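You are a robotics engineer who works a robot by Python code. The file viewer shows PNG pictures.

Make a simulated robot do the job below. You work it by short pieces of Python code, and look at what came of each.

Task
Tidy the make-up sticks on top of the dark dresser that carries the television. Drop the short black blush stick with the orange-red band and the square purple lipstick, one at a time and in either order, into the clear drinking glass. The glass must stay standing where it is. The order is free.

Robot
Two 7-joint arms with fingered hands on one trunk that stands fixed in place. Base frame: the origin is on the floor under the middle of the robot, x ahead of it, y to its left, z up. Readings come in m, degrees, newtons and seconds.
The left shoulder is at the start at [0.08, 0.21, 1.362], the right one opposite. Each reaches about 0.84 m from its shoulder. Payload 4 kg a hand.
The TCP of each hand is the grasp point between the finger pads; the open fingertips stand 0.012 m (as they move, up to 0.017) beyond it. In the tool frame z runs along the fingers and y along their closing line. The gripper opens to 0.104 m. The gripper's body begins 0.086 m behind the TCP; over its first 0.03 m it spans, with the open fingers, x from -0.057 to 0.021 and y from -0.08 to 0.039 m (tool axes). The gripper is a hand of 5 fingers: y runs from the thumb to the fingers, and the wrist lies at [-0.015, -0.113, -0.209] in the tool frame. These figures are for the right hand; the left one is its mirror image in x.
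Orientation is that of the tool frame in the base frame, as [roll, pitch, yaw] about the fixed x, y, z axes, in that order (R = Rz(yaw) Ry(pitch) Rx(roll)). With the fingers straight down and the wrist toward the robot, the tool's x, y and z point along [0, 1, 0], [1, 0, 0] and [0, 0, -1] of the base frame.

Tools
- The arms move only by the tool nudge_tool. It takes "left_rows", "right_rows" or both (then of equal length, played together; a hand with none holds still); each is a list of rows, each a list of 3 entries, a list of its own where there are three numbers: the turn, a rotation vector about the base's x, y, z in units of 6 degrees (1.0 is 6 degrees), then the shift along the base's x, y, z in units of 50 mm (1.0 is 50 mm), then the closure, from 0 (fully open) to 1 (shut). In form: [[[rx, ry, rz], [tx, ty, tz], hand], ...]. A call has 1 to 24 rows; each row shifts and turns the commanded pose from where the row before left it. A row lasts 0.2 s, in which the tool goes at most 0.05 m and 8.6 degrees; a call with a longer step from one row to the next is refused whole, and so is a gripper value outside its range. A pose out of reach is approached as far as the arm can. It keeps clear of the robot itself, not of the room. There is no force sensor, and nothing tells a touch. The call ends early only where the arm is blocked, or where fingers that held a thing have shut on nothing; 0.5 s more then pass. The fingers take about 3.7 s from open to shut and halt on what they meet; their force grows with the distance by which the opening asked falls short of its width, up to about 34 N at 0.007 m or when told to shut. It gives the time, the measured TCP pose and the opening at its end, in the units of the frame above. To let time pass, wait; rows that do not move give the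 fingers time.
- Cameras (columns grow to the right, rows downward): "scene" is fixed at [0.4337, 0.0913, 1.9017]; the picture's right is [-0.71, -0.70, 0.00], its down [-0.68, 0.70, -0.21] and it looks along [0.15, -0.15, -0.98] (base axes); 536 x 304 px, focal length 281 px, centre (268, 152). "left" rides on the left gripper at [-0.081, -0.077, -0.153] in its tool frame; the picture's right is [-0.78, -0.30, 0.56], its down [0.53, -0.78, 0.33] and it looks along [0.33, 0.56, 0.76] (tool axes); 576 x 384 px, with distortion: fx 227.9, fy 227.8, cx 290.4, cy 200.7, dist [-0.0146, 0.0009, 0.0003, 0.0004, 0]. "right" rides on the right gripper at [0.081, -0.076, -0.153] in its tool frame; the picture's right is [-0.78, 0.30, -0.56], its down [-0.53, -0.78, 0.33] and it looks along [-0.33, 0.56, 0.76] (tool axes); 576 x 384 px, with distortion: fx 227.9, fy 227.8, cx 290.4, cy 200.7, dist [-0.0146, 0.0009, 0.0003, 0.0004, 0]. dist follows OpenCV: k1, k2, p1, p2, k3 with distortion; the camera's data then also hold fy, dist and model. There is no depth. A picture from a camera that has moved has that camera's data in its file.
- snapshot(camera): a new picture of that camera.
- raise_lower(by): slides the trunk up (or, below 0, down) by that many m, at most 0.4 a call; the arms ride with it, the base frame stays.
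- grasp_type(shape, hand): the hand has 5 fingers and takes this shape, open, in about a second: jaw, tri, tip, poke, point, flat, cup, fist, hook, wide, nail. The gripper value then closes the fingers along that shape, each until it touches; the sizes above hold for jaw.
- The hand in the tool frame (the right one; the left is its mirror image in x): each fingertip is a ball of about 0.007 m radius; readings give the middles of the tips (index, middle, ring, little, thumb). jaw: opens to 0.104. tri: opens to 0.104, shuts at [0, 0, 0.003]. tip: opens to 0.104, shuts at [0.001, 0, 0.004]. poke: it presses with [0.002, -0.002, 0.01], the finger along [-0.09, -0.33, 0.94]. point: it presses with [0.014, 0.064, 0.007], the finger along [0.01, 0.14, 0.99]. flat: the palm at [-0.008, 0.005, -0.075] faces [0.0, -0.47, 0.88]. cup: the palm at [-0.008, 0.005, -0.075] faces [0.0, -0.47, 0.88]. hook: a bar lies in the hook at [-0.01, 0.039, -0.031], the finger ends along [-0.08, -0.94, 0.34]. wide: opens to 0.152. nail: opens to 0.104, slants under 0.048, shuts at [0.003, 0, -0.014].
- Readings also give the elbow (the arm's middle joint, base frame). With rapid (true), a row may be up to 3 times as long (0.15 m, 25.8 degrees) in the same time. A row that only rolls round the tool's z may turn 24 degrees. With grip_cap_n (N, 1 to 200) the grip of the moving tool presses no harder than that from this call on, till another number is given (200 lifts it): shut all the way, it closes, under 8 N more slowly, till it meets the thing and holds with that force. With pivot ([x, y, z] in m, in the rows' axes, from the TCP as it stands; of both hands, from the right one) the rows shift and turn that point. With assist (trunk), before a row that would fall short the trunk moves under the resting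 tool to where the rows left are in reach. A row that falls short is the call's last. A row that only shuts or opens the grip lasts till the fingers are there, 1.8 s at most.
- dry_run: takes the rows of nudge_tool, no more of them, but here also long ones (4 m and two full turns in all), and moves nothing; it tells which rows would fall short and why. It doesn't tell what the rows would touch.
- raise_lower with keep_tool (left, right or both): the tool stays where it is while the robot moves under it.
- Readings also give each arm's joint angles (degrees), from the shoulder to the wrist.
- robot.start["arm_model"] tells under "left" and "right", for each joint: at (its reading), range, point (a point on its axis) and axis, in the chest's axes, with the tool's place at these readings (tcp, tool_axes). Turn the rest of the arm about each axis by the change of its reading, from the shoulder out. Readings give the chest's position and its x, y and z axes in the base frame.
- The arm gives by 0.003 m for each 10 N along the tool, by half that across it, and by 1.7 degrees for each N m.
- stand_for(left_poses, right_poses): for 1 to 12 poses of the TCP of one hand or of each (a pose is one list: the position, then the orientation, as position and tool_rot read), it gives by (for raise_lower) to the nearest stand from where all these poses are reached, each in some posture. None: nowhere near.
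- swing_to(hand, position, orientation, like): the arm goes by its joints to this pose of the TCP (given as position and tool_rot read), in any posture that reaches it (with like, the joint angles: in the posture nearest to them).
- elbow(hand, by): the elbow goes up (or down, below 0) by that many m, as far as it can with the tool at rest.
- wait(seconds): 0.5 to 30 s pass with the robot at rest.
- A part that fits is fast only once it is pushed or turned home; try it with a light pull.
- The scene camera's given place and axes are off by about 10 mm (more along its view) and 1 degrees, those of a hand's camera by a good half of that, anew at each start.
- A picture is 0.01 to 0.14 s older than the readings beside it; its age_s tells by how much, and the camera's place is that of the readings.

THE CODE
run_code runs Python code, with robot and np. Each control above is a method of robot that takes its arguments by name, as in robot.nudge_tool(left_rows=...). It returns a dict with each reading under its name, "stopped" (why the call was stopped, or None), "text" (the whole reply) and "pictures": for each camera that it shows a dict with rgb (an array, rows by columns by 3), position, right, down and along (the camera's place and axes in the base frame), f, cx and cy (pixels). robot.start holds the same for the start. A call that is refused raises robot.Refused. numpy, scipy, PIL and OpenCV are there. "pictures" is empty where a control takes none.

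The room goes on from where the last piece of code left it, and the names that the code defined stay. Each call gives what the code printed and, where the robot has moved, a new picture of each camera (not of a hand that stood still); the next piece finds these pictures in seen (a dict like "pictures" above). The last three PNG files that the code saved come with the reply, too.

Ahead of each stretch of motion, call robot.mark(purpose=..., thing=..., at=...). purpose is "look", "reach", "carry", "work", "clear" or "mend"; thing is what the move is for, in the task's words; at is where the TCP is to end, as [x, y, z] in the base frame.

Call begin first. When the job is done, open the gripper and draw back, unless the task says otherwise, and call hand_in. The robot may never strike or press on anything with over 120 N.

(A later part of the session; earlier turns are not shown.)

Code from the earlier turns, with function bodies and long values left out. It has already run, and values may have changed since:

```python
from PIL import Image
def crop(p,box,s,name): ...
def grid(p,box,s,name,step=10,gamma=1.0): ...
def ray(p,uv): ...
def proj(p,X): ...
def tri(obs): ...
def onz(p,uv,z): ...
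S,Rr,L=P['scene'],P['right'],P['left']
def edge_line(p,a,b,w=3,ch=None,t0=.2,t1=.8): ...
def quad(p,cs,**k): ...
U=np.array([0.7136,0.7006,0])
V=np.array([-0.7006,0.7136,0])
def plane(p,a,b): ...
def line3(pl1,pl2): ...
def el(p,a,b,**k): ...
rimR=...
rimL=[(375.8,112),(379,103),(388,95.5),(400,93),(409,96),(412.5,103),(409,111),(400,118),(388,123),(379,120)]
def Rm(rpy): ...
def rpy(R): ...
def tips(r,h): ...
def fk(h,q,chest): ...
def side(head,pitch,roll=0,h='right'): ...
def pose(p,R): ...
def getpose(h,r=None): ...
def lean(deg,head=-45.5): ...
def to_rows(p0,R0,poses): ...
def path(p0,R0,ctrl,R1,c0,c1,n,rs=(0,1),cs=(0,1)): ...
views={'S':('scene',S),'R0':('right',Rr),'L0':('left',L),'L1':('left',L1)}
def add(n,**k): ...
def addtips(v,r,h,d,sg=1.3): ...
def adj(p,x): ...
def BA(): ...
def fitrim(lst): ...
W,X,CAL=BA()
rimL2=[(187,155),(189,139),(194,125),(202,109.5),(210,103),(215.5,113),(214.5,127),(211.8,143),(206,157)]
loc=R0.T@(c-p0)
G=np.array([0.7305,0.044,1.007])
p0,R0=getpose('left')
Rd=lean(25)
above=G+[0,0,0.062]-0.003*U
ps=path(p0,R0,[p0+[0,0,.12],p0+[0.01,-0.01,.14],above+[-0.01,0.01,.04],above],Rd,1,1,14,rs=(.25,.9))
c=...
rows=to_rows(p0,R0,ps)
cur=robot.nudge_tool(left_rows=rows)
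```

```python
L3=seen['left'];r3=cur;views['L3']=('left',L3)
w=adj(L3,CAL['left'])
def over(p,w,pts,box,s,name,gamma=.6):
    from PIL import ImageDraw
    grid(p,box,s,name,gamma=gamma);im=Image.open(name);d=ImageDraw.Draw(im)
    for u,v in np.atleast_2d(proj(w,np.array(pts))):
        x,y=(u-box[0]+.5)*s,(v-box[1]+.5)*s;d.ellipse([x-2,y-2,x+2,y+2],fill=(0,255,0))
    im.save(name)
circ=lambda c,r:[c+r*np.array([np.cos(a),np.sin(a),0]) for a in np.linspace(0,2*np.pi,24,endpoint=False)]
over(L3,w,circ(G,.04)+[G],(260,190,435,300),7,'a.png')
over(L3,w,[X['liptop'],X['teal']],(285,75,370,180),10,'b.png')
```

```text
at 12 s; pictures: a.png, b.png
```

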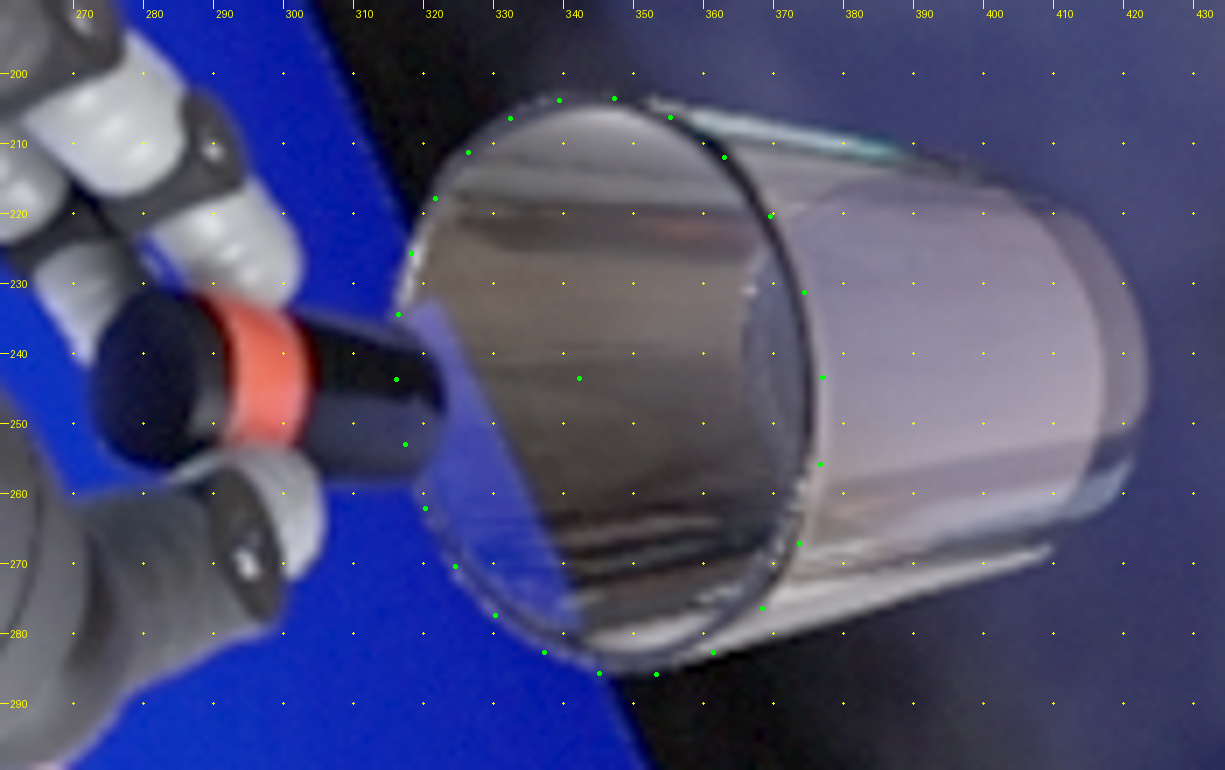

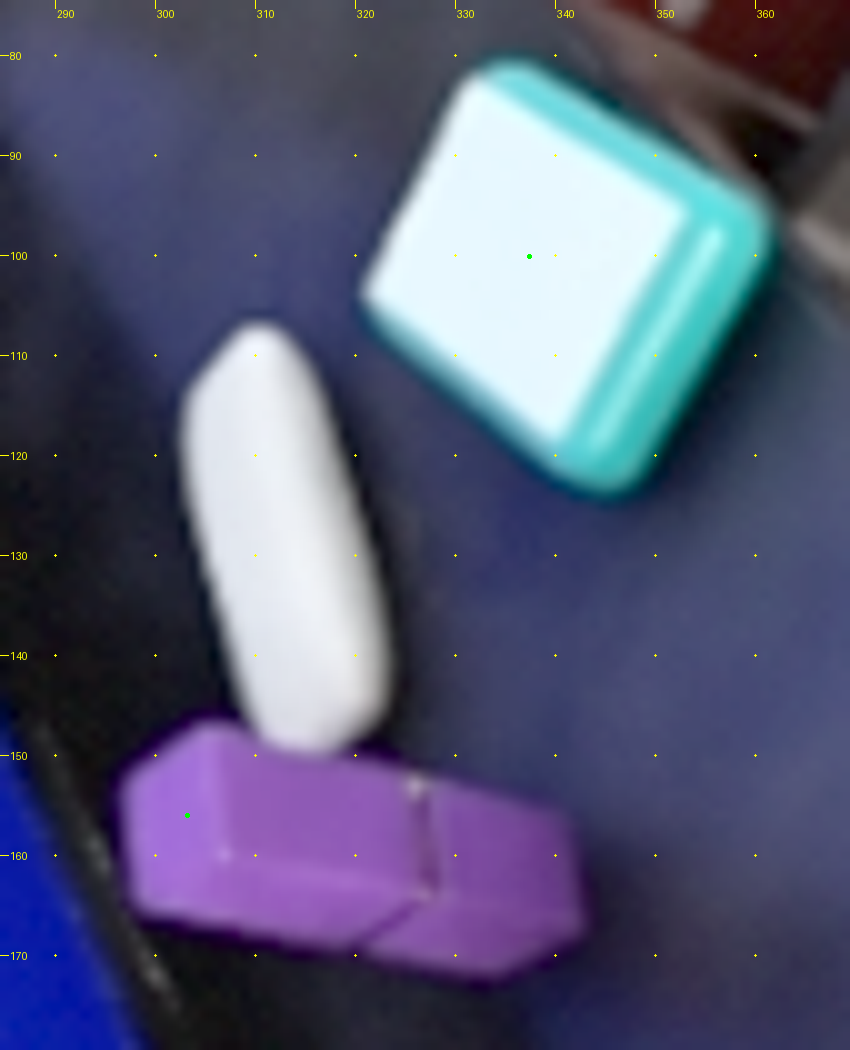

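```python
p0,R0=getpose('left');D=np.array([0.7280,0.0428,1.011])
robot.mark(purpose="carry",thing="black blush stick with the orange-red band",at=D.tolist())
cur=robot.nudge_tool(left_rows=to_rows(p0,R0,path(p0,R0,[D],Rd,1,1,5)));print(cur['stopped'],cur['text'][:120])
robot.mark(purpose="clear",thing="black blush stick with the orange-red band",at=D.tolist())
cur=robot.nudge_tool(left_rows=[[[0,0,0],[0,0,0],0.70]]);print(cur['stopped'],cur['text'][:420])
grid(robot.snapshot(camera='left')['pictures']['left'],(235,170,420,310),6,'a.png',gamma=.6)
```

```text
None clock: 13.4
left_position: [0.7274, 0.0435, 1.0097]
left_tool_rot: [179.9, -25.0, 44.4]
left_width: 0.0151
left_shape: t
None clock: 14.9
left_position: [0.7277, 0.044, 1.0098]
left_tool_rot: [179.9, -25.0, 44.4]
left_width: 0.0315
left_shape: tri
left_fingertips: [[-0.009, 0.0218, 0.0047], [0.0088, 0.0218, 0.0043], [0.0246, -0.0061, -0.0571], [0.0369, -0.009, -0.0635], [-0.0004, -0.0229, 0.0026]]
left_joint angles: [5.6, 71.1, -85.7, 39.6, 53.6, -37.8, -7.4]
left_elbow: [0.3623, 0.2566, 1.2633]
right_position: [0.5281, -0.2482, 1.2093]
rig
at 15 s; pictures: scene, left, a.png
```

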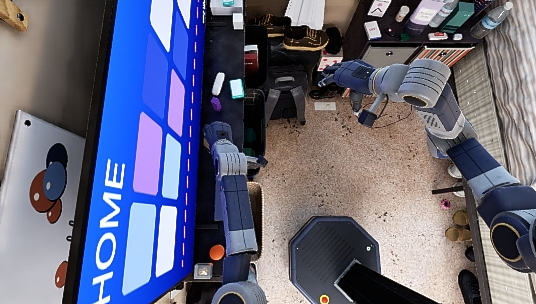

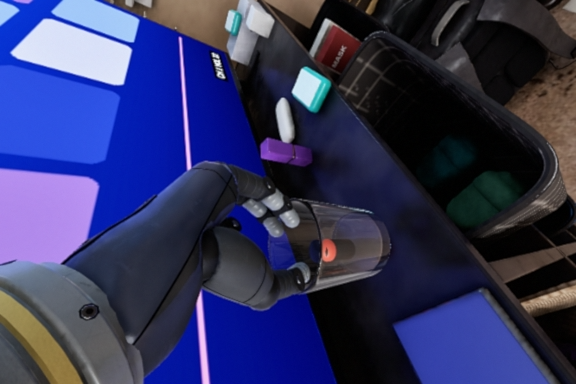

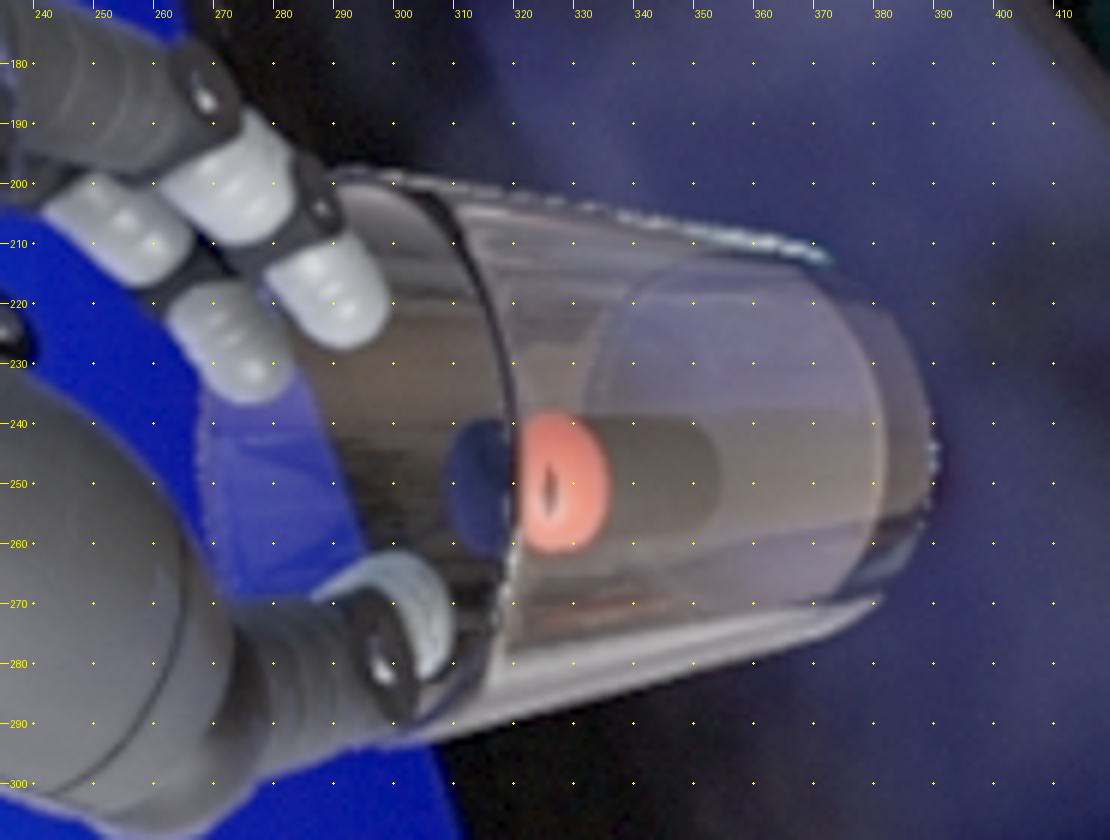

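```python
L4=seen['left'];r4=cur;views['L4']=('left',L4)
add('liptop',L3=(302,156));add('teal',L3=(336.3,99.3))
W,X,CAL=BA()
rimL3=[(315.7,234),(320.5,217),(331,205.8),(345,202.5),(357,206),(369.5,220),(376.3,243),(373.5,267),(361,282.5),(349,285.5),(337,282),(324.5,270.5)]
print(fitrim([('R0',rimR),('L0',rimL),('L2',rimL2),('L3',rimL3)]))
for z in (0.96,0.965,0.97):
    b=onz(W['L4'],(315,250.5),z);print(z,b,(b-G)@U,(b-G)@V)
for z in (0.91,0.92):
    b=onz(W['L4'],(389.5,246),z);b2=onz(W['L4'],(381.5,246),z);b3=onz(W['L4'],(332,236),z);print(z,np.linalg.norm((b-G)[:2]),np.linalg.norm((b2-G)[:2]),np.linalg.norm((b3-G)[:2]))
c3=[(305.5,146),(307.2,160),(298,165.7),(296.2,152.3)]
Q=np.array([onz(W['L3'],x,X['liptop'][2]) for x in c3])
for i in range(4):
    d=Q[(i+1)%4]-Q[i];print('  ',round(np.linalg.norm(d),4),round(np.degrees(np.arctan2(d[1],d[0]))%90,1))
for z in(.905,.91,.915):print(z,proj(W['L3'],np.r_[Q[1][:2],z]))
p0,R0=getpose('left');park=np.array([0.43,0.21,1.06]);Rp=lean(30,-35)
ps=path(p0,R0,[p0+[0,0,.09],p0+[-.05,-.01,.10],park+[.08,-.06,.01],park],Rp,.70,0.0,14,rs=(.3,1),cs=(.3,1))
rows=to_rows(p0,R0,ps)
for p,R,c in ps:print(p,round(p@U,3),round(c,2))
print(robot.dry_run(left_rows=rows+[[[0,0,0],[0,0,0.9],0]]*6)['text'])
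```

```text
rms 0.5116429065732243 1.7990062247093832
[[-0.0087  0.0015  0.0277  0.0114 -0.0006 -0.001 ]
 [ 0.0001 -0.006  -0.0033 -0.0098  0.0029  0.0017]
 [-0.009   0.0045  0.0032  0.0018  0.0069  0.0019]]
blushtop [0.5974 0.1337 0.9657] 0.52 [0.0023 0.0007 0.0021]
bookBL [0.5641 0.2257 0.9201] 0.5607 [0.0018 0.001  0.0019]
bookBR [0.6813 0.1059 0.92  ] 0.5604 [0.0023 0.0008 0.0019]
bookFL [0.5068 0.1678 0.9202] 0.4792 [0.0017 0.0008 0.0019]
bookFR [0.6248 0.0493 0.92  ] 0.4804 [0.0021 0.0007 0.0018]
liptop [ 0.8464 -0.0537  0.9854] 0.5664 [0.0028 0.0009 0.0017]
teal [ 0.8514 -0.1529  0.9284] 0.5004 [0.0029 0.0013 0.0019]
tile0 [0.7411 0.1221 1.2631] 0.6144 [0.0051 0.0014 0.0031]
tile1 [0.7418 0.1222 1.1511] 0.6149 [0.0047 0.0013 0.0043]
tile2 [0.6385 0.2248 1.1529] 0.6131 [0.0044 0.0015 0.0052]
tile3 [0.6372 0.2243 1.265 ] 0.6118 [0.0048 0.0016 0.0038]
(array([0.7327, 0.0438, 1.0053, 0.0403]), np.float64(0.0013987796031839932))
0.96 [0.7531 0.0569 0.96  ] 0.025196464094315623 -0.0066259478093133395
0.965 [0.7474 0.055  0.965 ] 0.019764700629164366 -0.0039946909669866405
0.97 [0.7417 0.0531 0.97  ] 0.014332937164013187 -0.0013634341246600257
0.91 0.02926262082831325 0.02042924766104333 0.05096385669202359
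0.92 0.03569589278686171 0.027229069689870634 0.0407583136710023
   0.0218 21.3
   0.0224 19.5
   0.0223 23.4
   0.0232 18.4
0.905 [347.0736 168.3645]
0.91 [344.8807 167.9029]
0.915 [342.6538 167.4342]
[0.7276 0.044  1.0149] 0.55 0.7
[0.7267 0.0439 1.0283] 0.549 0.7
[0.7231 0.044  1.0458] 0.547 0.7
[0.7142 0.0454 1.0633] 0.541 0.7
[0.6975 0.0501 1.0773] 0.533 0.64
[0.6713 0.0602 1.0857] 0.521 0.57
[0.6359 0.0771 1.088 ] 0.508 0.5
[0.5939 0.1002 1.0852] 0.494 0.43
[0.5496 0.1272 1.0793] 0.481 0.36
[0.5081 0.1544 1.0726] 0.471 0.29
[0.4738 0.1781 1.0667] 0.463 0.21
[0.4492 0.1958 1.0627] 0.458 0.14
[0.4348 0.2064 1.0606] 0.455 0.07
[0.43 0.21 1.06] 0.454 0.0
every row is in reach
left fingertips at the last pose, as now bent (base frame): [[0.444, 0.193, 1.322], [0.453, 0.205, 1.331], [0.421, 0.208, 1.392], [0.423, 0.215, 1.403], [0.412, 0.224, 1.327]]
at 15 s; pictures: scene
```

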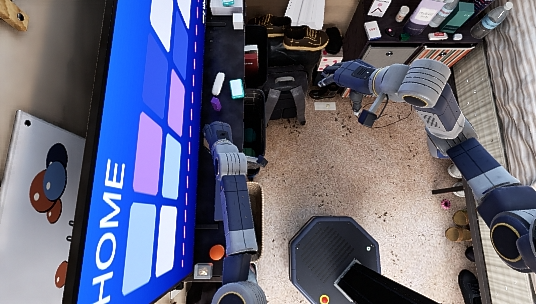

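```python
robot.mark(purpose="clear",thing="black blush stick with the orange-red band",at=park.tolist())
cur=robot.nudge_tool(left_rows=rows);print(cur['stopped'],cur['text'])
grid(S,(195,240,290,304),10,'a.png',gamma=.6)
grid(L,(270,270,450,384),6,'b.png',gamma=.6)
```

```text
Traceback (most recent call last):
  File "code19", line 3, in <module>
    cur=robot.nudge_tool(left_rows=rows);print(cur['stopped'],cur['text'])
Refused: row 9 steps farther than a row can; nothing moved
at 15 s; pictures: scene
```

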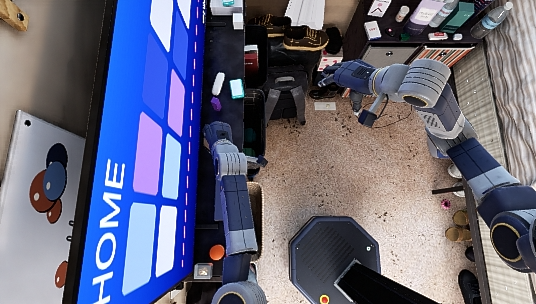

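```python
ps=path(p0,R0,[p0+[0,0,.09],p0+[-.05,-.01,.10],park+[.08,-.06,.01],park],Rp,.70,0.0,17,rs=(.3,1),cs=(.3,1))
rows=to_rows(p0,R0,ps)
cur=robot.nudge_tool(left_rows=rows);print(cur['stopped'],cur['text'])
grid(S,(195,240,290,304),10,'a.png',gamma=.6)
grid(L,(270,270,450,384),6,'b.png',gamma=.6)
```

```text
None clock: 18.7
left_position: [0.4316, 0.2093, 1.0599]
left_tool_rot: [-179.9, -29.7, 55.3]
left_width: 0.1021
left_shape: tri
left_fingertips: [[-0.0082, 0.0581, 0.0027], [0.009, 0.0592, 0.0043], [0.025, -0.008, -0.0555], [0.0364, -0.0081, -0.0627], [0.0002, -0.0589, 0.0015]]
left_joint angles: [67.8, 67.8, -112.0, 126.9, 15.8, -68.7, 29.2]
left_elbow: [0.1662, 0.4744, 1.2551]
right_position: [0.5284, -0.2477, 1.2099]
right_tool_rot: [-179.9, -0.1, 90.0]
right_width: 0.1037
right_shape: jaw
right_fingertips: [[0.0055, 0.0575, 0.003], [-0.0115, 0.0591, 0.0049], [-0.0279, 0.0588, 0.0], [-0.0432, 0.0568, -0.0195], [-0.0001, -0.0591, 0.0023]]
right_joint angles: [41.0, 58.4, -41.8, 103.3, 37.5, -104.4, 22.4]
right_elbow: [0.2581, -0.3817, 1.192]
left joints allow a turn about the tool's z of: [230.0, -100.0]
trunk travel left (down, up): [-0.737, 0.103]
chest position: [0.0039, 0.0001, 1.3616]
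chest axes: [[1.0, 0.0, -0.0024], [0.0, 1.0, -0.0001], [0.0024, 0.0001, 1.0]]
at 19 s; pictures: scene, left, a.png, b.png
```

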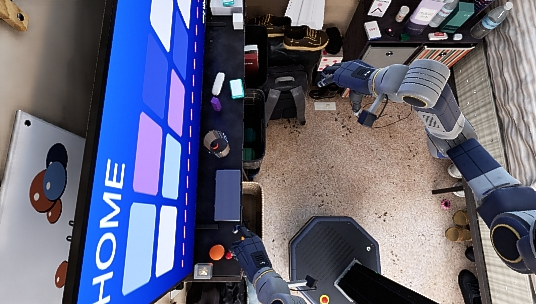

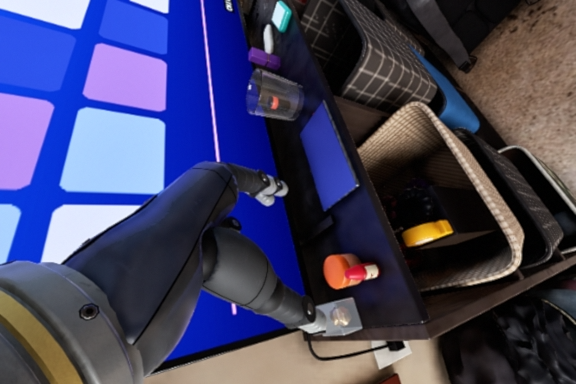

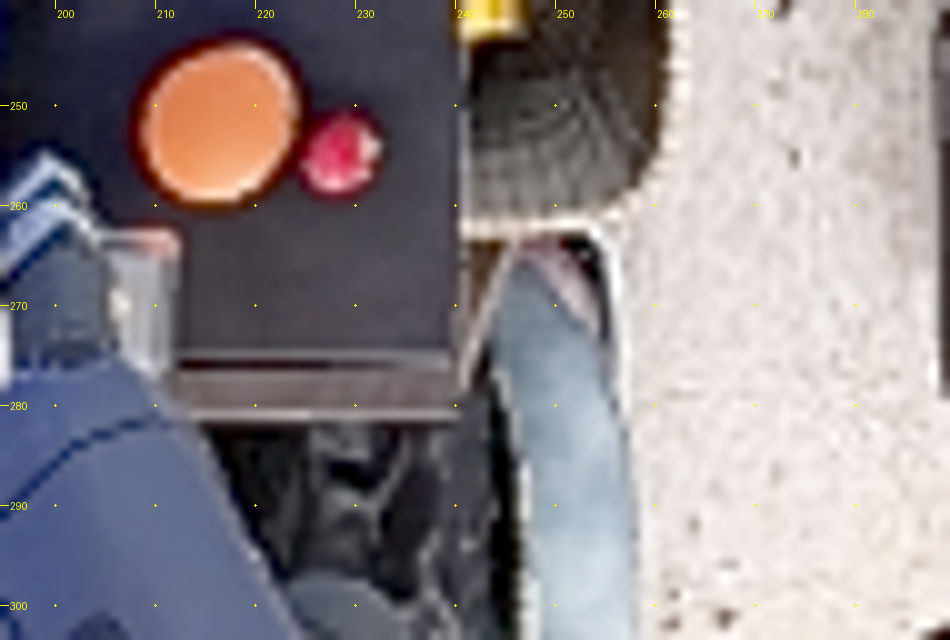

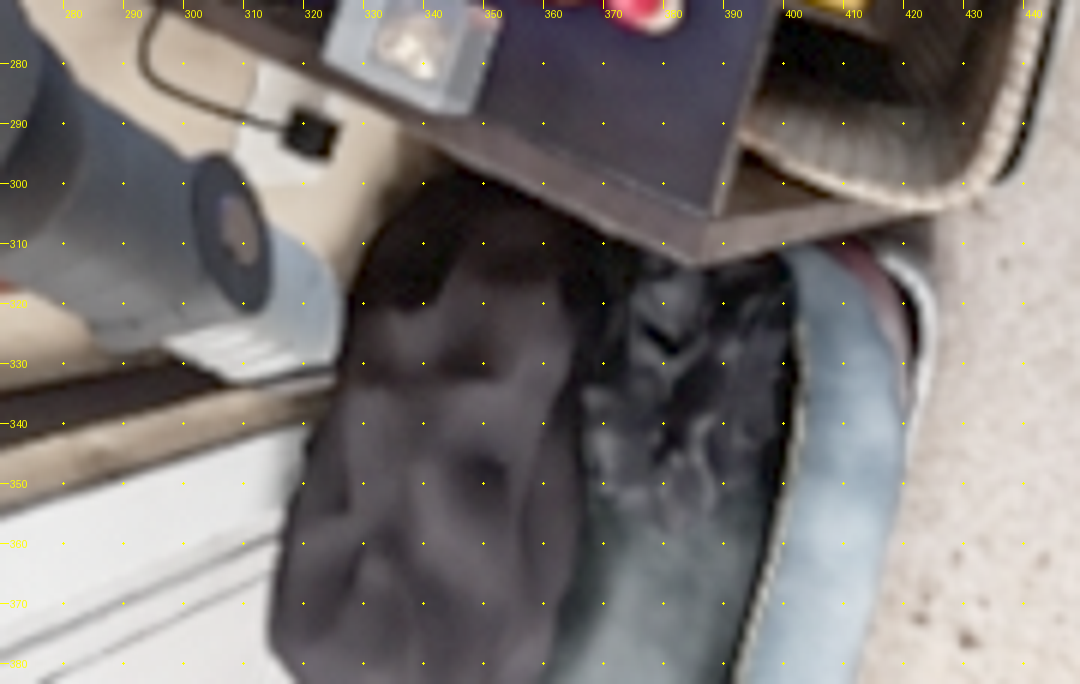

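```python
L5=seen['left']
robot.mark(purpose="reach",thing="square purple lipstick",at=[0.844,-0.054,0.973])
cur=robot.raise_lower(by=-0.27,keep_tool="left");print(cur['stopped'],cur['text'])
p0,R0=getpose('right')
for head,pitch in ((22,25),(22,30),(22,35),(26,35),(26,40),(26,45)):
    R=side(head,pitch);T=np.array([0.844,-0.0545,0.973])
    print(head,pitch,robot.dry_run(right_rows=to_rows(p0,R0,[(T-.09*R[:,2],R,.5),(T,R,.5),(T+[0,0,.06],R,.5)]))['text'][:400])
```

```text
None clock: 22.6
left_position: [0.4308, 0.2085, 1.0611]
left_tool_rot: [-179.8, -29.8, 55.2]
left_width: 0.1
left_shape: tri
left_fingertips: [[-0.0082, 0.0581, 0.0027], [0.009, 0.0592, 0.0043], [0.025, -0.008, -0.0555], [0.0364, -0.0081, -0.0627], [0.0002, -0.0604, 0.0018]]
left_joint angles: [59.5, 96.9, -59.0, 126.0, 71.9, -91.5, 19.5]
left_elbow: [0.2187, 0.4753, 1.1546]
left hand out of reach, approached as far as the arm can: row 1
right_position: [0.5278, -0.2473, 0.9787]
right_tool_rot: [-179.9, -0.1, 90.0]
right_width: 0.1037
right_shape: jaw
right_fingertips: [[0.0055, 0.0575, 0.003], [-0.0115, 0.0591, 0.0049], [-0.0279, 0.0588, 0.0], [-0.0432, 0.0568, -0.0195], [-0.0001, -0.0591, 0.0023]]
right_joint angles: [41.1, 58.4, -41.9, 103.4, 37.6, -104.4, 22.5]
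right_elbow: [0.2577, -0.3827, 0.9608]
trunk travel left (down, up): [-0.504, 0.336]
chest position: [0.0028, 0.0008, 1.1295]
chest axes: [[1.0, 0.0, -0.0025], [0.0, 1.0, -0.0001], [0.0025, 0.0001, 1.0]]
22 25 every row is in reach
right fingertips at the last pose, as now bent (base frame): [[0.869, -0.106, 1.037], [0.864, -0.11, 1.021], [0.854, -0.114, 1.008], [0.831, -0.121, 1.002], [0.823, 0.001, 1.032]]
22 30 every row is in reach
right fingertips at the last pose, as now bent (base frame): [[0.87, -0.106, 1.037], [0.863, -0.11, 1.021], [0.852, -0.114, 1.009], [0.829, -0.121, 1.005], [0.822, 0.001, 1.032]]
22 35 every row is in reach
right fingertips at the last pose, as now bent (base frame): [[0.87, -0.106, 1.036], [0.862, -0.11, 1.022], [0.85, -0.115, 1.01], [0.827, -0.122, 1.009], [0.822, 0.001, 1.032]]
26 35 every row is in reach
right fingertips at the last pose, as now bent (base frame): [[0.874, -0.104, 1.036], [0.866, -0.109, 1.022], [0.854, -0.115, 1.01], [0.832, -0.123, 1.009], [0.819, -0.001, 1.032]]
26 40 every row is in reach
right fingertips at the last pose, as now bent (base frame): [[0.874, -0.104, 1.036], [0.865, -0.109, 1.022], [0.852, -0.115, 1.012], [0.83, -0.124, 1.012], [0.818, -0.001, 1.032]]
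26 45 right hand would fall short: row 3 (row 3: joint 4 at its end (1 is at the shoulder); short by 0.011 m and 0.0 degrees; no clear posture reaches the last pose from here; it does with the tool turned by [13.0, -27.0, 0.0] degrees about the base axes; with assist the robot looks for a place from which the rows are in reach)
right fingertips at the last pose, as now bent (base frame): [[0.874, -0.104
at 23 s; pictures: scene, right
```

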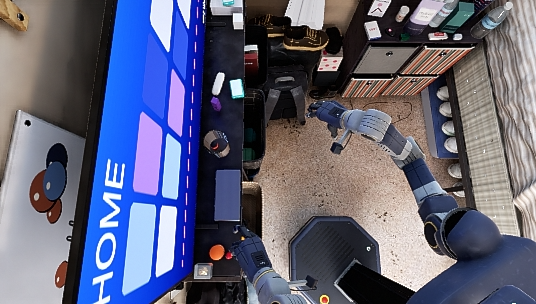

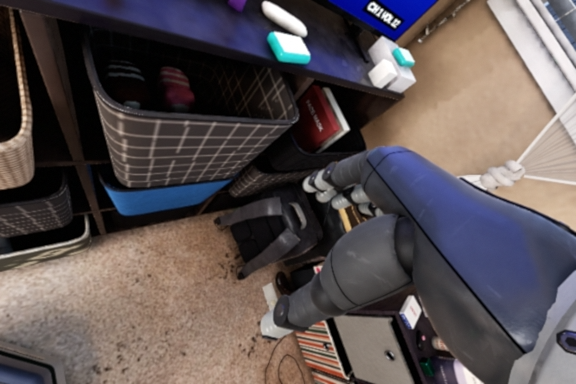

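```python
R1=seen['right'];r5=cur
T=np.array([0.844,-0.0545,0.973]);Rs=side(23,35);pre=T-0.065*Rs[:,2]
robot.mark(purpose="reach",thing="square purple lipstick",at=T.tolist())
cur=robot.grasp_type(shape="tri",hand="right")
p0,R0=getpose('right')
ps=path(p0,R0,[pre-0.07*Rs[:,2]+[0,-.01,0],pre],Rs,0,0.5,17,rs=(0,.95),cs=(0.05,.9))
rows=to_rows(p0,R0,ps);print(max(np.linalg.norm(r[0]) for r in rows)*6,max(np.linalg.norm(r[1]) for r in rows))
d=robot.dry_run(right_rows=rows);print(d['text'])
if d['text'].startswith('every'):
    cur=robot.nudge_tool(right_rows=rows);print(cur['stopped'],cur['text'])
```

```text
7.823456024643406 0.6560438112906541
every row is in reach
right fingertips at the last pose, as now bent (base frame): [[0.823, -0.126, 1.015], [0.815, -0.13, 1.001], [0.739, -0.09, 1.019], [0.73, -0.093, 1.013], [0.773, -0.02, 1.009]]
None clock: 27.9
left_position: [0.4311, 0.2101, 1.0609]
left_tool_rot: [-179.9, -29.7, 55.3]
left_width: 0.1
left_shape: tri
left_fingertips: [[-0.0082, 0.0581, 0.0027], [0.009, 0.0592, 0.0043], [0.025, -0.008, -0.0555], [0.0364, -0.0081, -0.0627], [0.0002, -0.0604, 0.0018]]
left_joint angles: [59.5, 97.0, -58.7, 126.0, 72.1, -91.6, 19.6]
left_elbow: [0.2181, 0.4775, 1.1556]
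right_position: [0.7938, -0.0747, 1.01]
right_tool_rot: [-180.0, -54.7, 22.7]
right_width: 0.0523
right_shape: tri
right_fingertips: [[0.009, 0.0336, 0.0034], [-0.009, 0.0331, 0.0038], [-0.0242, -0.0077, -0.0568], [-0.0367, -0.0082, -0.0621], [-0.0003, -0.0339, 0.0018]]
right_joint angles: [-4.4, 68.6, -35.9, 49.6, -13.4, -69.3, 120.1]
right_elbow: [0.3564, -0.2023, 1.0033]
right joints allow a turn about the tool's z of: [60.0, -170.0]
trunk travel left (down, up): [-0.504, 0.336]
chest position: [0.0031, 0.0009, 1.1293]
chest axes: [[1.0, 0.0, -0.003], [0.0, 1.0, -0.0007], [0.003, 0.0007, 1.0]]
at 28 s; pictures: scene, right
```

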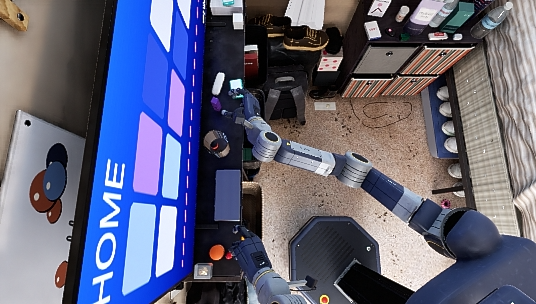

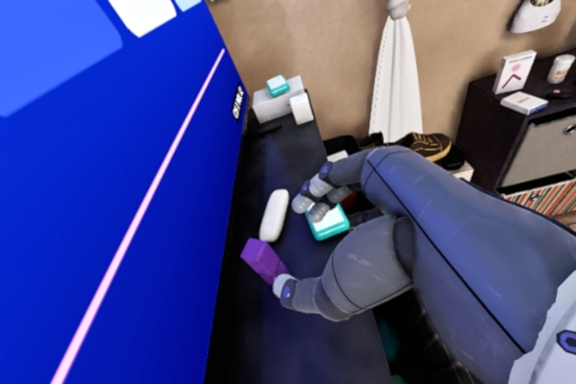

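```python
R2=seen['right'];r6=cur;views['R2']=('right',R2);views['R1']=('right',R1)
w=adj(R2,CAL['right'])
def sq(c,z,s=.0222,a=21):return [np.r_[c[:2],z]+s/2**.5*np.array([np.cos(t),np.sin(t),0]) for t in np.radians(a+45+90*np.arange(4))]
over(R2,w,sq(X['liptop'],X['liptop'][2])+sq(X['liptop'],.912)+list(tips(cur,'right')[[0,1,4]]),(230,180,355,315),8,'a.png',gamma=.8)
over(R1,adj(R1,CAL['right']),[X['teal']],(220,0,330,80),8,'b.png',gamma=1)
L6=robot.snapshot(camera='left')['pictures']['left']
grid(L6,(170,0,380,150),5,'c.png',gamma=.6,step=20)
```

```text
at 28 s; pictures: a.png, b.png, c.png
```

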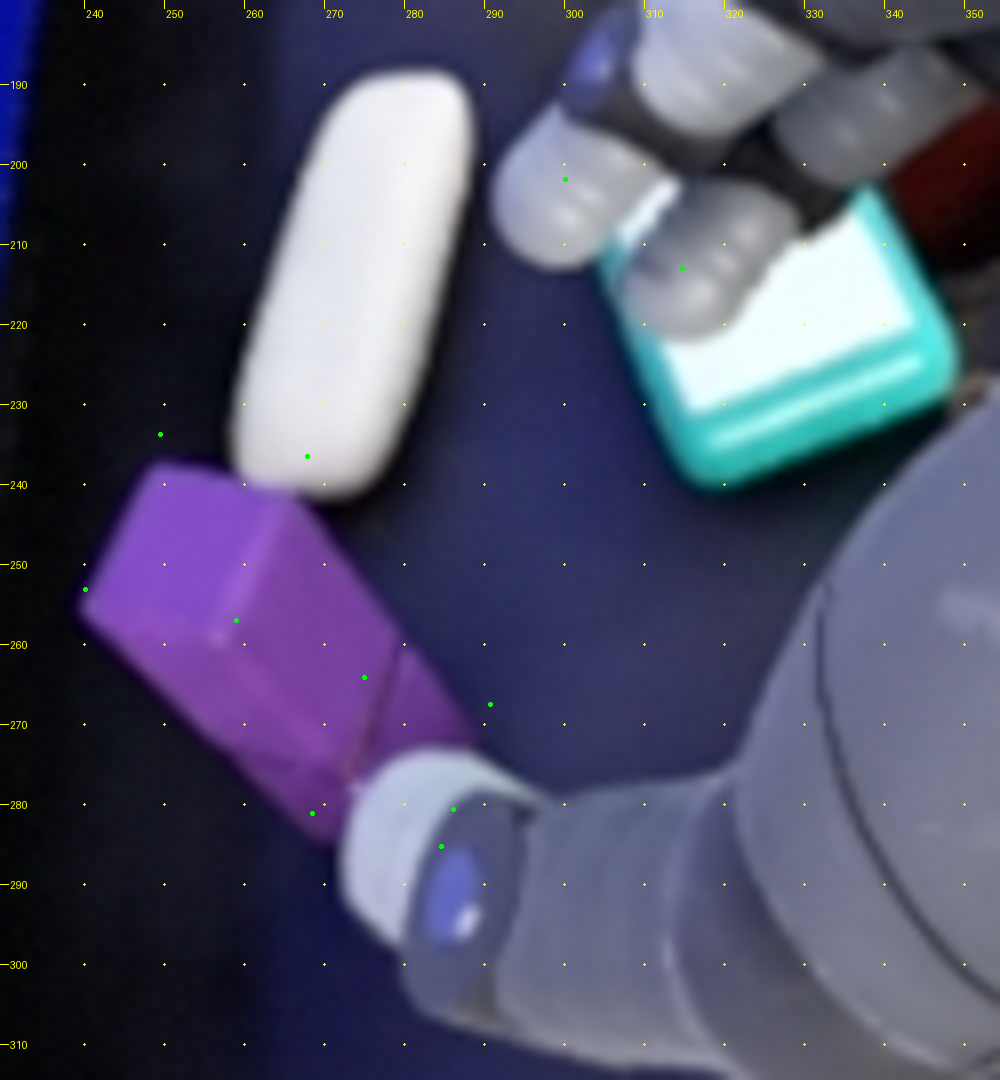

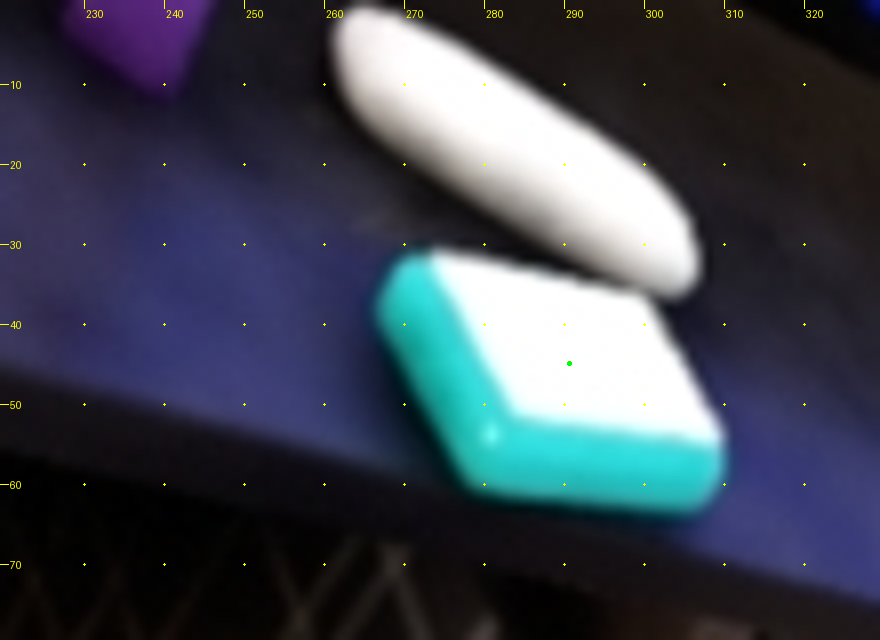

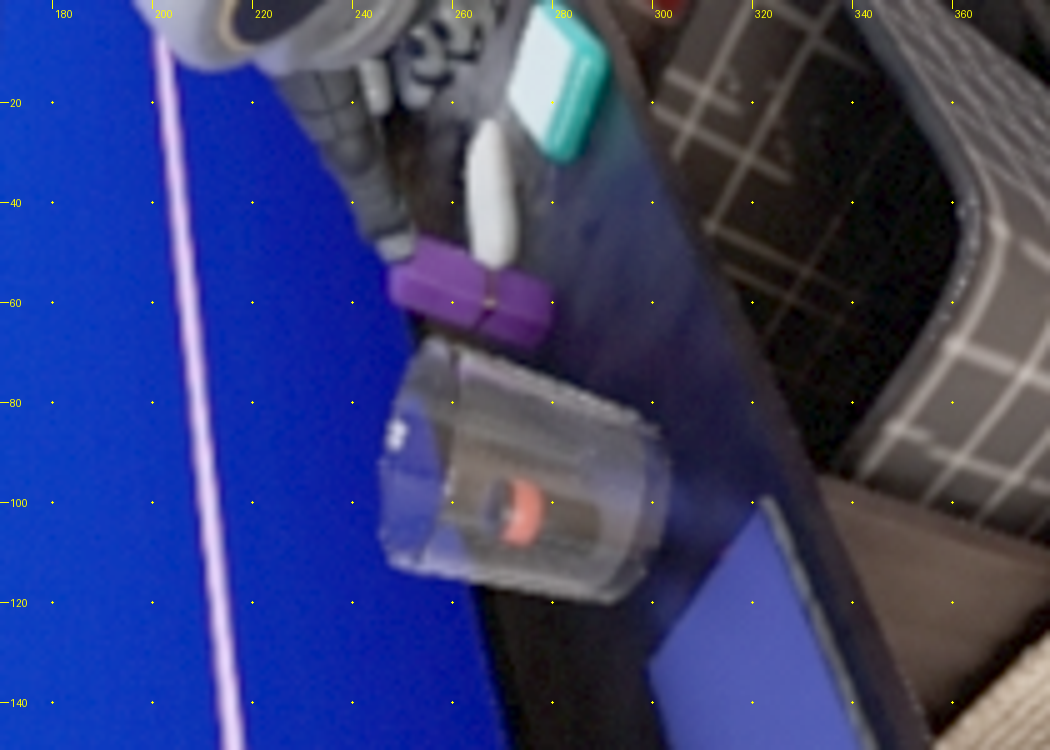

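```python
c2=[(248.7,236.6),(266.3,240.3),(256.8,260),(239.3,256)]
add('liptop',R2=np.mean(c2,0));add('teal',R1=(291.5,43))
addtips('R2',r6,'right',{0:(299,204.7),1:(315,214.3),4:(284,284.5)})
views['L6']=('left',L6)
add('blush2',L4=(315,250.5),L6=(268,101.3))
W,X,CAL=BA()
Q=np.array([onz(W['R2'],x,X['liptop'][2]) for x in c2])
for i in range(4):
    d=Q[(i+1)%4]-Q[i];print('  ',round(np.linalg.norm(d),4),round(np.degrees(np.arctan2(d[1],d[0]))%90,1))
print(Q.mean(0));print(fitrim([('R0',rimR),('L0',rimL),('L2',rimL2),('L3',rimL3)]))
Rs=side(22,35);c=Q.mean(0);T=np.r_[c[:2],0.9695]-0.0035*Rs[:,2];print(T)
p0,R0=getpose('right');rows=to_rows(p0,R0,path(p0,R0,[T],Rs,.5,.5,6))
print(robot.dry_run(right_rows=rows)['text'])
```

```text
rms 0.5480967481101885 1.6048813388155967
[[-0.0095  0.0019  0.0295  0.0112 -0.0001 -0.0006]
 [ 0.0003 -0.0059 -0.0035 -0.0104  0.0023  0.0016]
 [-0.0064  0.0039  0.008   0.0041 -0.0021 -0.0006]]
blush2 [0.7456 0.0546 0.9664] 0.5703 [0.0025 0.0008 0.002 ]
blushtop [0.5972 0.1339 0.9657] 0.52 [0.002  0.0007 0.0019]
bookBL [0.564  0.2261 0.9198] 0.5609 [0.0015 0.001  0.0015]
bookBR [0.6814 0.1061 0.9197] 0.5606 [0.0017 0.0008 0.0015]
bookFL [0.5067 0.1681 0.9199] 0.4793 [0.0013 0.0008 0.0015]
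bookFR [0.6251 0.0494 0.9197] 0.4806 [0.0015 0.0006 0.0015]
liptop [ 0.8448 -0.0529  0.986 ] 0.5658 [0.0016 0.0006 0.0014]
teal [ 0.8499 -0.1517  0.9295] 0.5002 [0.0019 0.0009 0.0014]
tile0 [0.7403 0.1223 1.2634] 0.614 [0.0048 0.0012 0.0029]
tile1 [0.741  0.1224 1.1516] 0.6146 [0.0043 0.0011 0.0041]
tile2 [0.6382 0.2249 1.153 ] 0.613 [0.0041 0.0014 0.005 ]
tile3 [0.6369 0.2243 1.2652] 0.6116 [0.0046 0.0013 0.0036]
   0.0214 18.7
   0.0209 18.7
   0.0203 20.4
   0.0215 21.5
[ 0.8449 -0.0527  0.986 ]
(array([0.7325, 0.0437, 1.0053, 0.0402]), np.float64(0.0014457825854406446))
[ 0.8422 -0.0538  0.9715]
every row is in reach
right fingertips at the last pose, as now bent (base frame): [[0.863, -0.082, 0.977], [0.853, -0.086, 0.962], [0.785, -0.071, 0.984], [0.773, -0.074, 0.978], [0.832, -0.022, 0.97]]
at 28 s; pictures: scene
```

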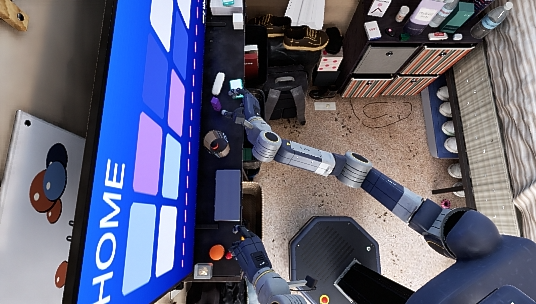

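```python
robot.mark(purpose="reach",thing="square purple lipstick",at=T.tolist())
cur=robot.nudge_tool(right_rows=rows);print(cur['stopped'],{k:v for k,v in cur.items() if k.startswith('right')})
R3=robot.snapshot(camera='right')['pictures']['right'];w=adj(R3,CAL['right'])
over(R3,w,sq(X['liptop'],X['liptop'][2])+sq(X['liptop'],.912)+list(tips(cur,'right')[[0,1,4]]),(230,180,355,315),8,'a.png',gamma=.8)
p0,R0=getpose('right');print(R0.T@(np.r_[X['liptop'][:2],.9695]-p0))
grid(robot.snapshot(camera='left')['pictures']['left'],(170,0,380,150),5,'c.png',gamma=.6,step=20)
```

```text
None {'right_position': [0.8438, -0.0548, 0.9703], 'right_tool_rot': [179.5, -55.2, 22.7], 'right_width': 0.0523, 'right_shape': 'tri', 'right_fingertips': [[0.009, 0.0336, 0.0034], [-0.009, 0.0331, 0.0038], [-0.0242, -0.0077, -0.0568], [-0.0367, -0.0082, -0.0621], [-0.0003, -0.0339, 0.0018]], 'right_joint angles': [-13.3, 77.2, -36.4, 19.8, -17.0, -53.0, 129.8], 'right_elbow': [0.3656, -0.1565, 1.0461], "right joints allow a turn about the tool's z of": [10.0, -70.0]}
[ 0.0003 -0.0014  0.0018]
at 29 s; pictures: scene, right, a.png, c.png
```

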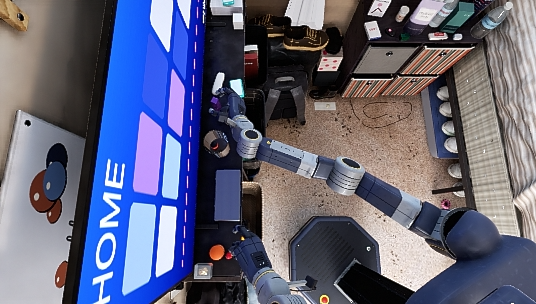

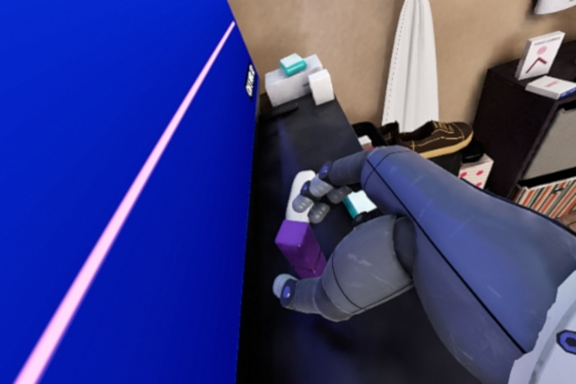

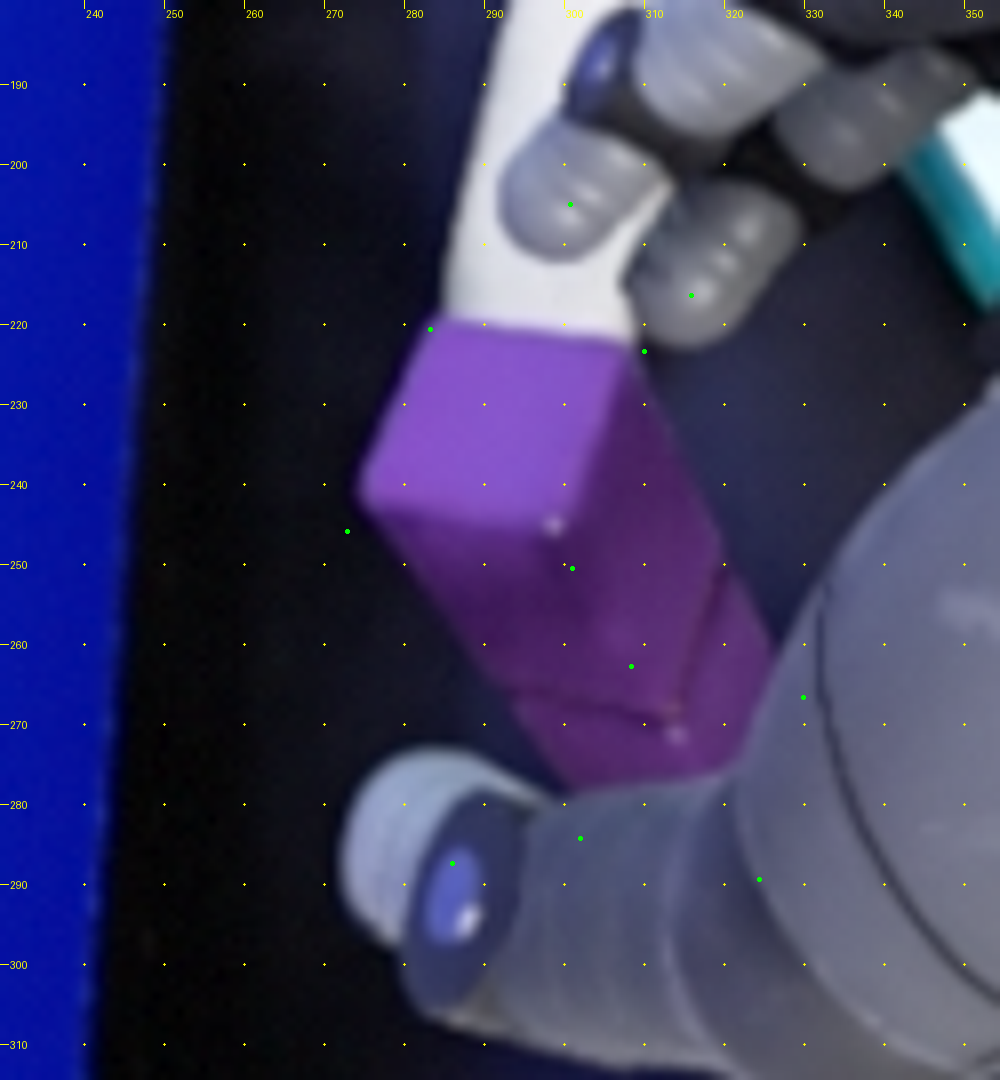

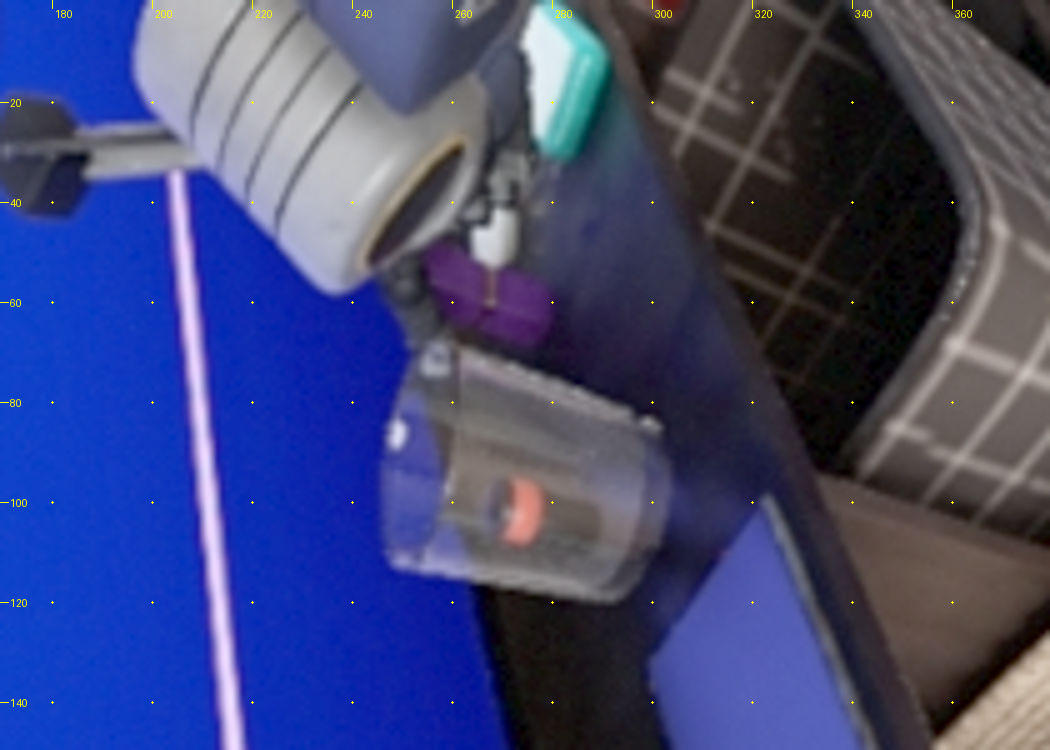

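```python
cur=robot.nudge_tool(right_rows=[[[0,0,0],[0,0,0],1.0]],grip_cap_n=10);print(cur['stopped'],{k:v for k,v in cur.items() if k.startswith('right')})
grid(robot.snapshot(camera='right')['pictures']['right'],(230,180,355,315),8,'a.png',gamma=.8)
G=np.array([0.7322,0.0438,1.006])
p0,R0=getpose('right');Rd=side(35,37);drop=np.array([0.7225,0.0355,1.042]);above=np.r_[drop[:2],1.085]
ps=path(p0,R0,[p0+[-.008,-.004,.11],p0+[-.035,0,.15],above+[0.015,-0.015,.035],above],Rd,1,1,14,rs=(.25,.9))
for p,R,c in ps:print(p,np.linalg.norm((p-G)[:2]).round(3),round(p@U,3))
rows=to_rows(p0,R0,ps);print(robot.dry_run(right_rows=to_rows(p0,R0,ps+[(drop,Rd,1)]))['text'])
```

```text
None {'right_position': [0.8438, -0.0547, 0.9704], 'right_tool_rot': [179.5, -55.2, 22.7], 'right_width': 0.0153, 'right_shape': 'tri', 'right_fingertips': [[0.0084, 0.0134, 0.0041], [-0.0083, 0.013, 0.0036], [-0.0239, -0.0074, -0.0609], [-0.035, -0.0085, -0.0678], [-0.001, -0.0178, 0.0027]], 'right_joint angles': [-13.3, 77.2, -36.4, 19.9, -17.0, -53.0, 129.8], 'right_elbow': [0.3656, -0.1565, 1.0461], "right joints allow a turn about the tool's z of": [10.0, -70.0]}
[ 0.8433 -0.0549  0.9767] 0.149 0.563
[ 0.8417 -0.0554  0.9935] 0.148 0.562
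[ 0.8383 -0.0555  1.0167] 0.145 0.559
[ 0.8324 -0.0543  1.042 ] 0.14 0.556
[ 0.8232 -0.0504  1.0657] 0.131 0.552
[ 0.8104 -0.0428  1.0852] 0.117 0.548
[ 0.7945 -0.0313  1.0987] 0.098 0.545
[ 0.7769 -0.0167  1.106 ] 0.075 0.543
[ 0.7596 -0.0011  1.1074] 0.053 0.541
[0.7447 0.0132 1.1044] 0.033 0.541
[0.7337 0.0242 1.0986] 0.02 0.54
[0.7268 0.0312 1.0921] 0.014 0.54
[0.7234 0.0346 1.087 ] 0.013 0.54
[0.7225 0.0355 1.085 ] 0.013 0.54
every row is in reach
right fingertips at the last pose, as now bent (base frame): [[0.735, 0.03, 1.047], [0.727, 0.024, 1.034], [0.666, 0.005, 1.061], [0.656, 0.0, 1.056], [0.713, 0.052, 1.042]]
at 32 s; pictures: scene, right, a.png
```

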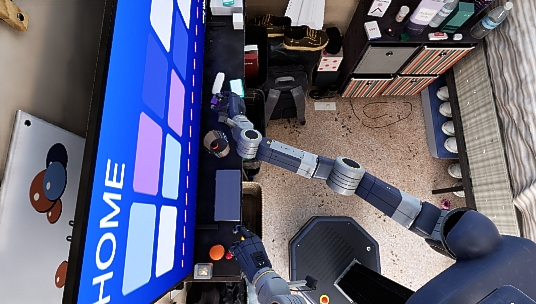

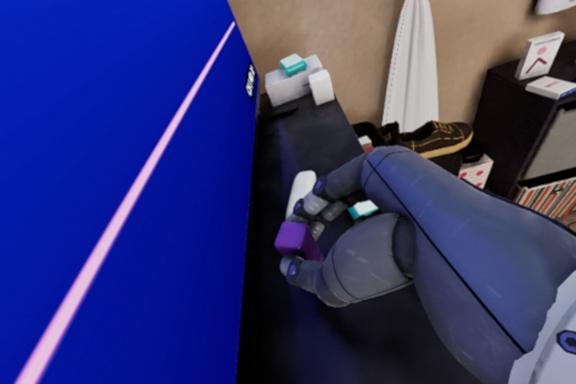

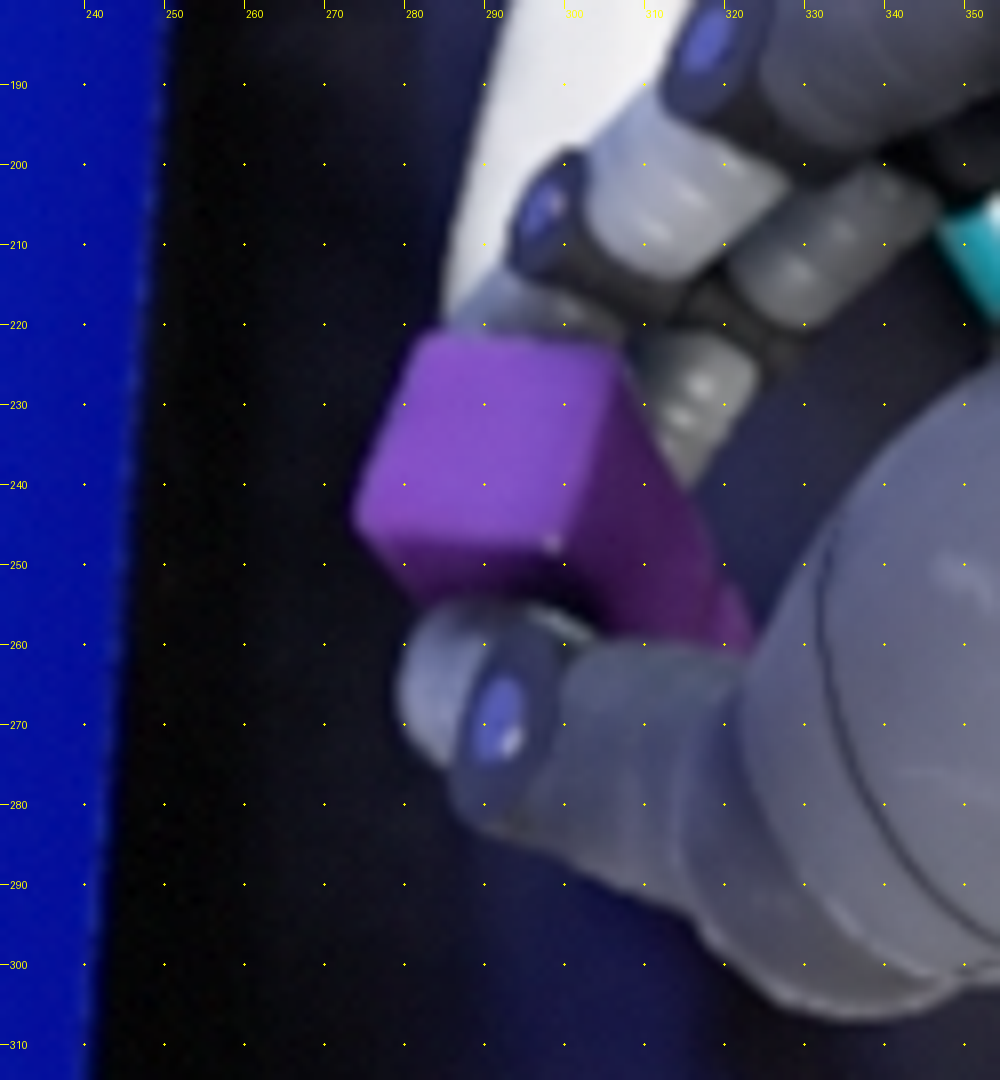

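```python
robot.mark(purpose="carry",thing="square purple lipstick",at=drop.tolist())
cur=robot.nudge_tool(right_rows=rows);print(cur['stopped'],{k:v for k,v in cur.items() if k.startswith('right')})
R4=robot.snapshot(camera='right')['pictures']['right'];w=adj(R4,CAL['right'])
over(R4,w,circ(G,.04)+[X['blush2']],(230,180,390,345),6,'a.png',gamma=.6)
L7=robot.snapshot(camera='left')['pictures']['left']
over(L7,adj(L7,CAL['left']),circ(G,.04)+list(tips(cur,'right')),(170,30,330,150),7,'c.png',gamma=.6)
```

```text
None {'right_position': [0.7214, 0.0349, 1.0874], 'right_tool_rot': [-179.6, -52.9, 34.7], 'right_width': 0.0152, 'right_shape': 'tri', 'right_fingertips': [[0.0088, 0.0132, 0.0041], [-0.0078, 0.0133, 0.0045], [-0.0247, -0.0035, -0.0657], [-0.0368, -0.0056, -0.0707], [-0.001, -0.0178, 0.0027]], 'right_joint angles': [-12.2, 72.7, -33.7, 61.3, -7.8, -82.0, 110.2], 'right_elbow': [0.3583, -0.1589, 1.0249], "right joints allow a turn about the tool's z of": [70.0, -190.0]}
at 35 s; pictures: scene, right, a.png, c.png
```

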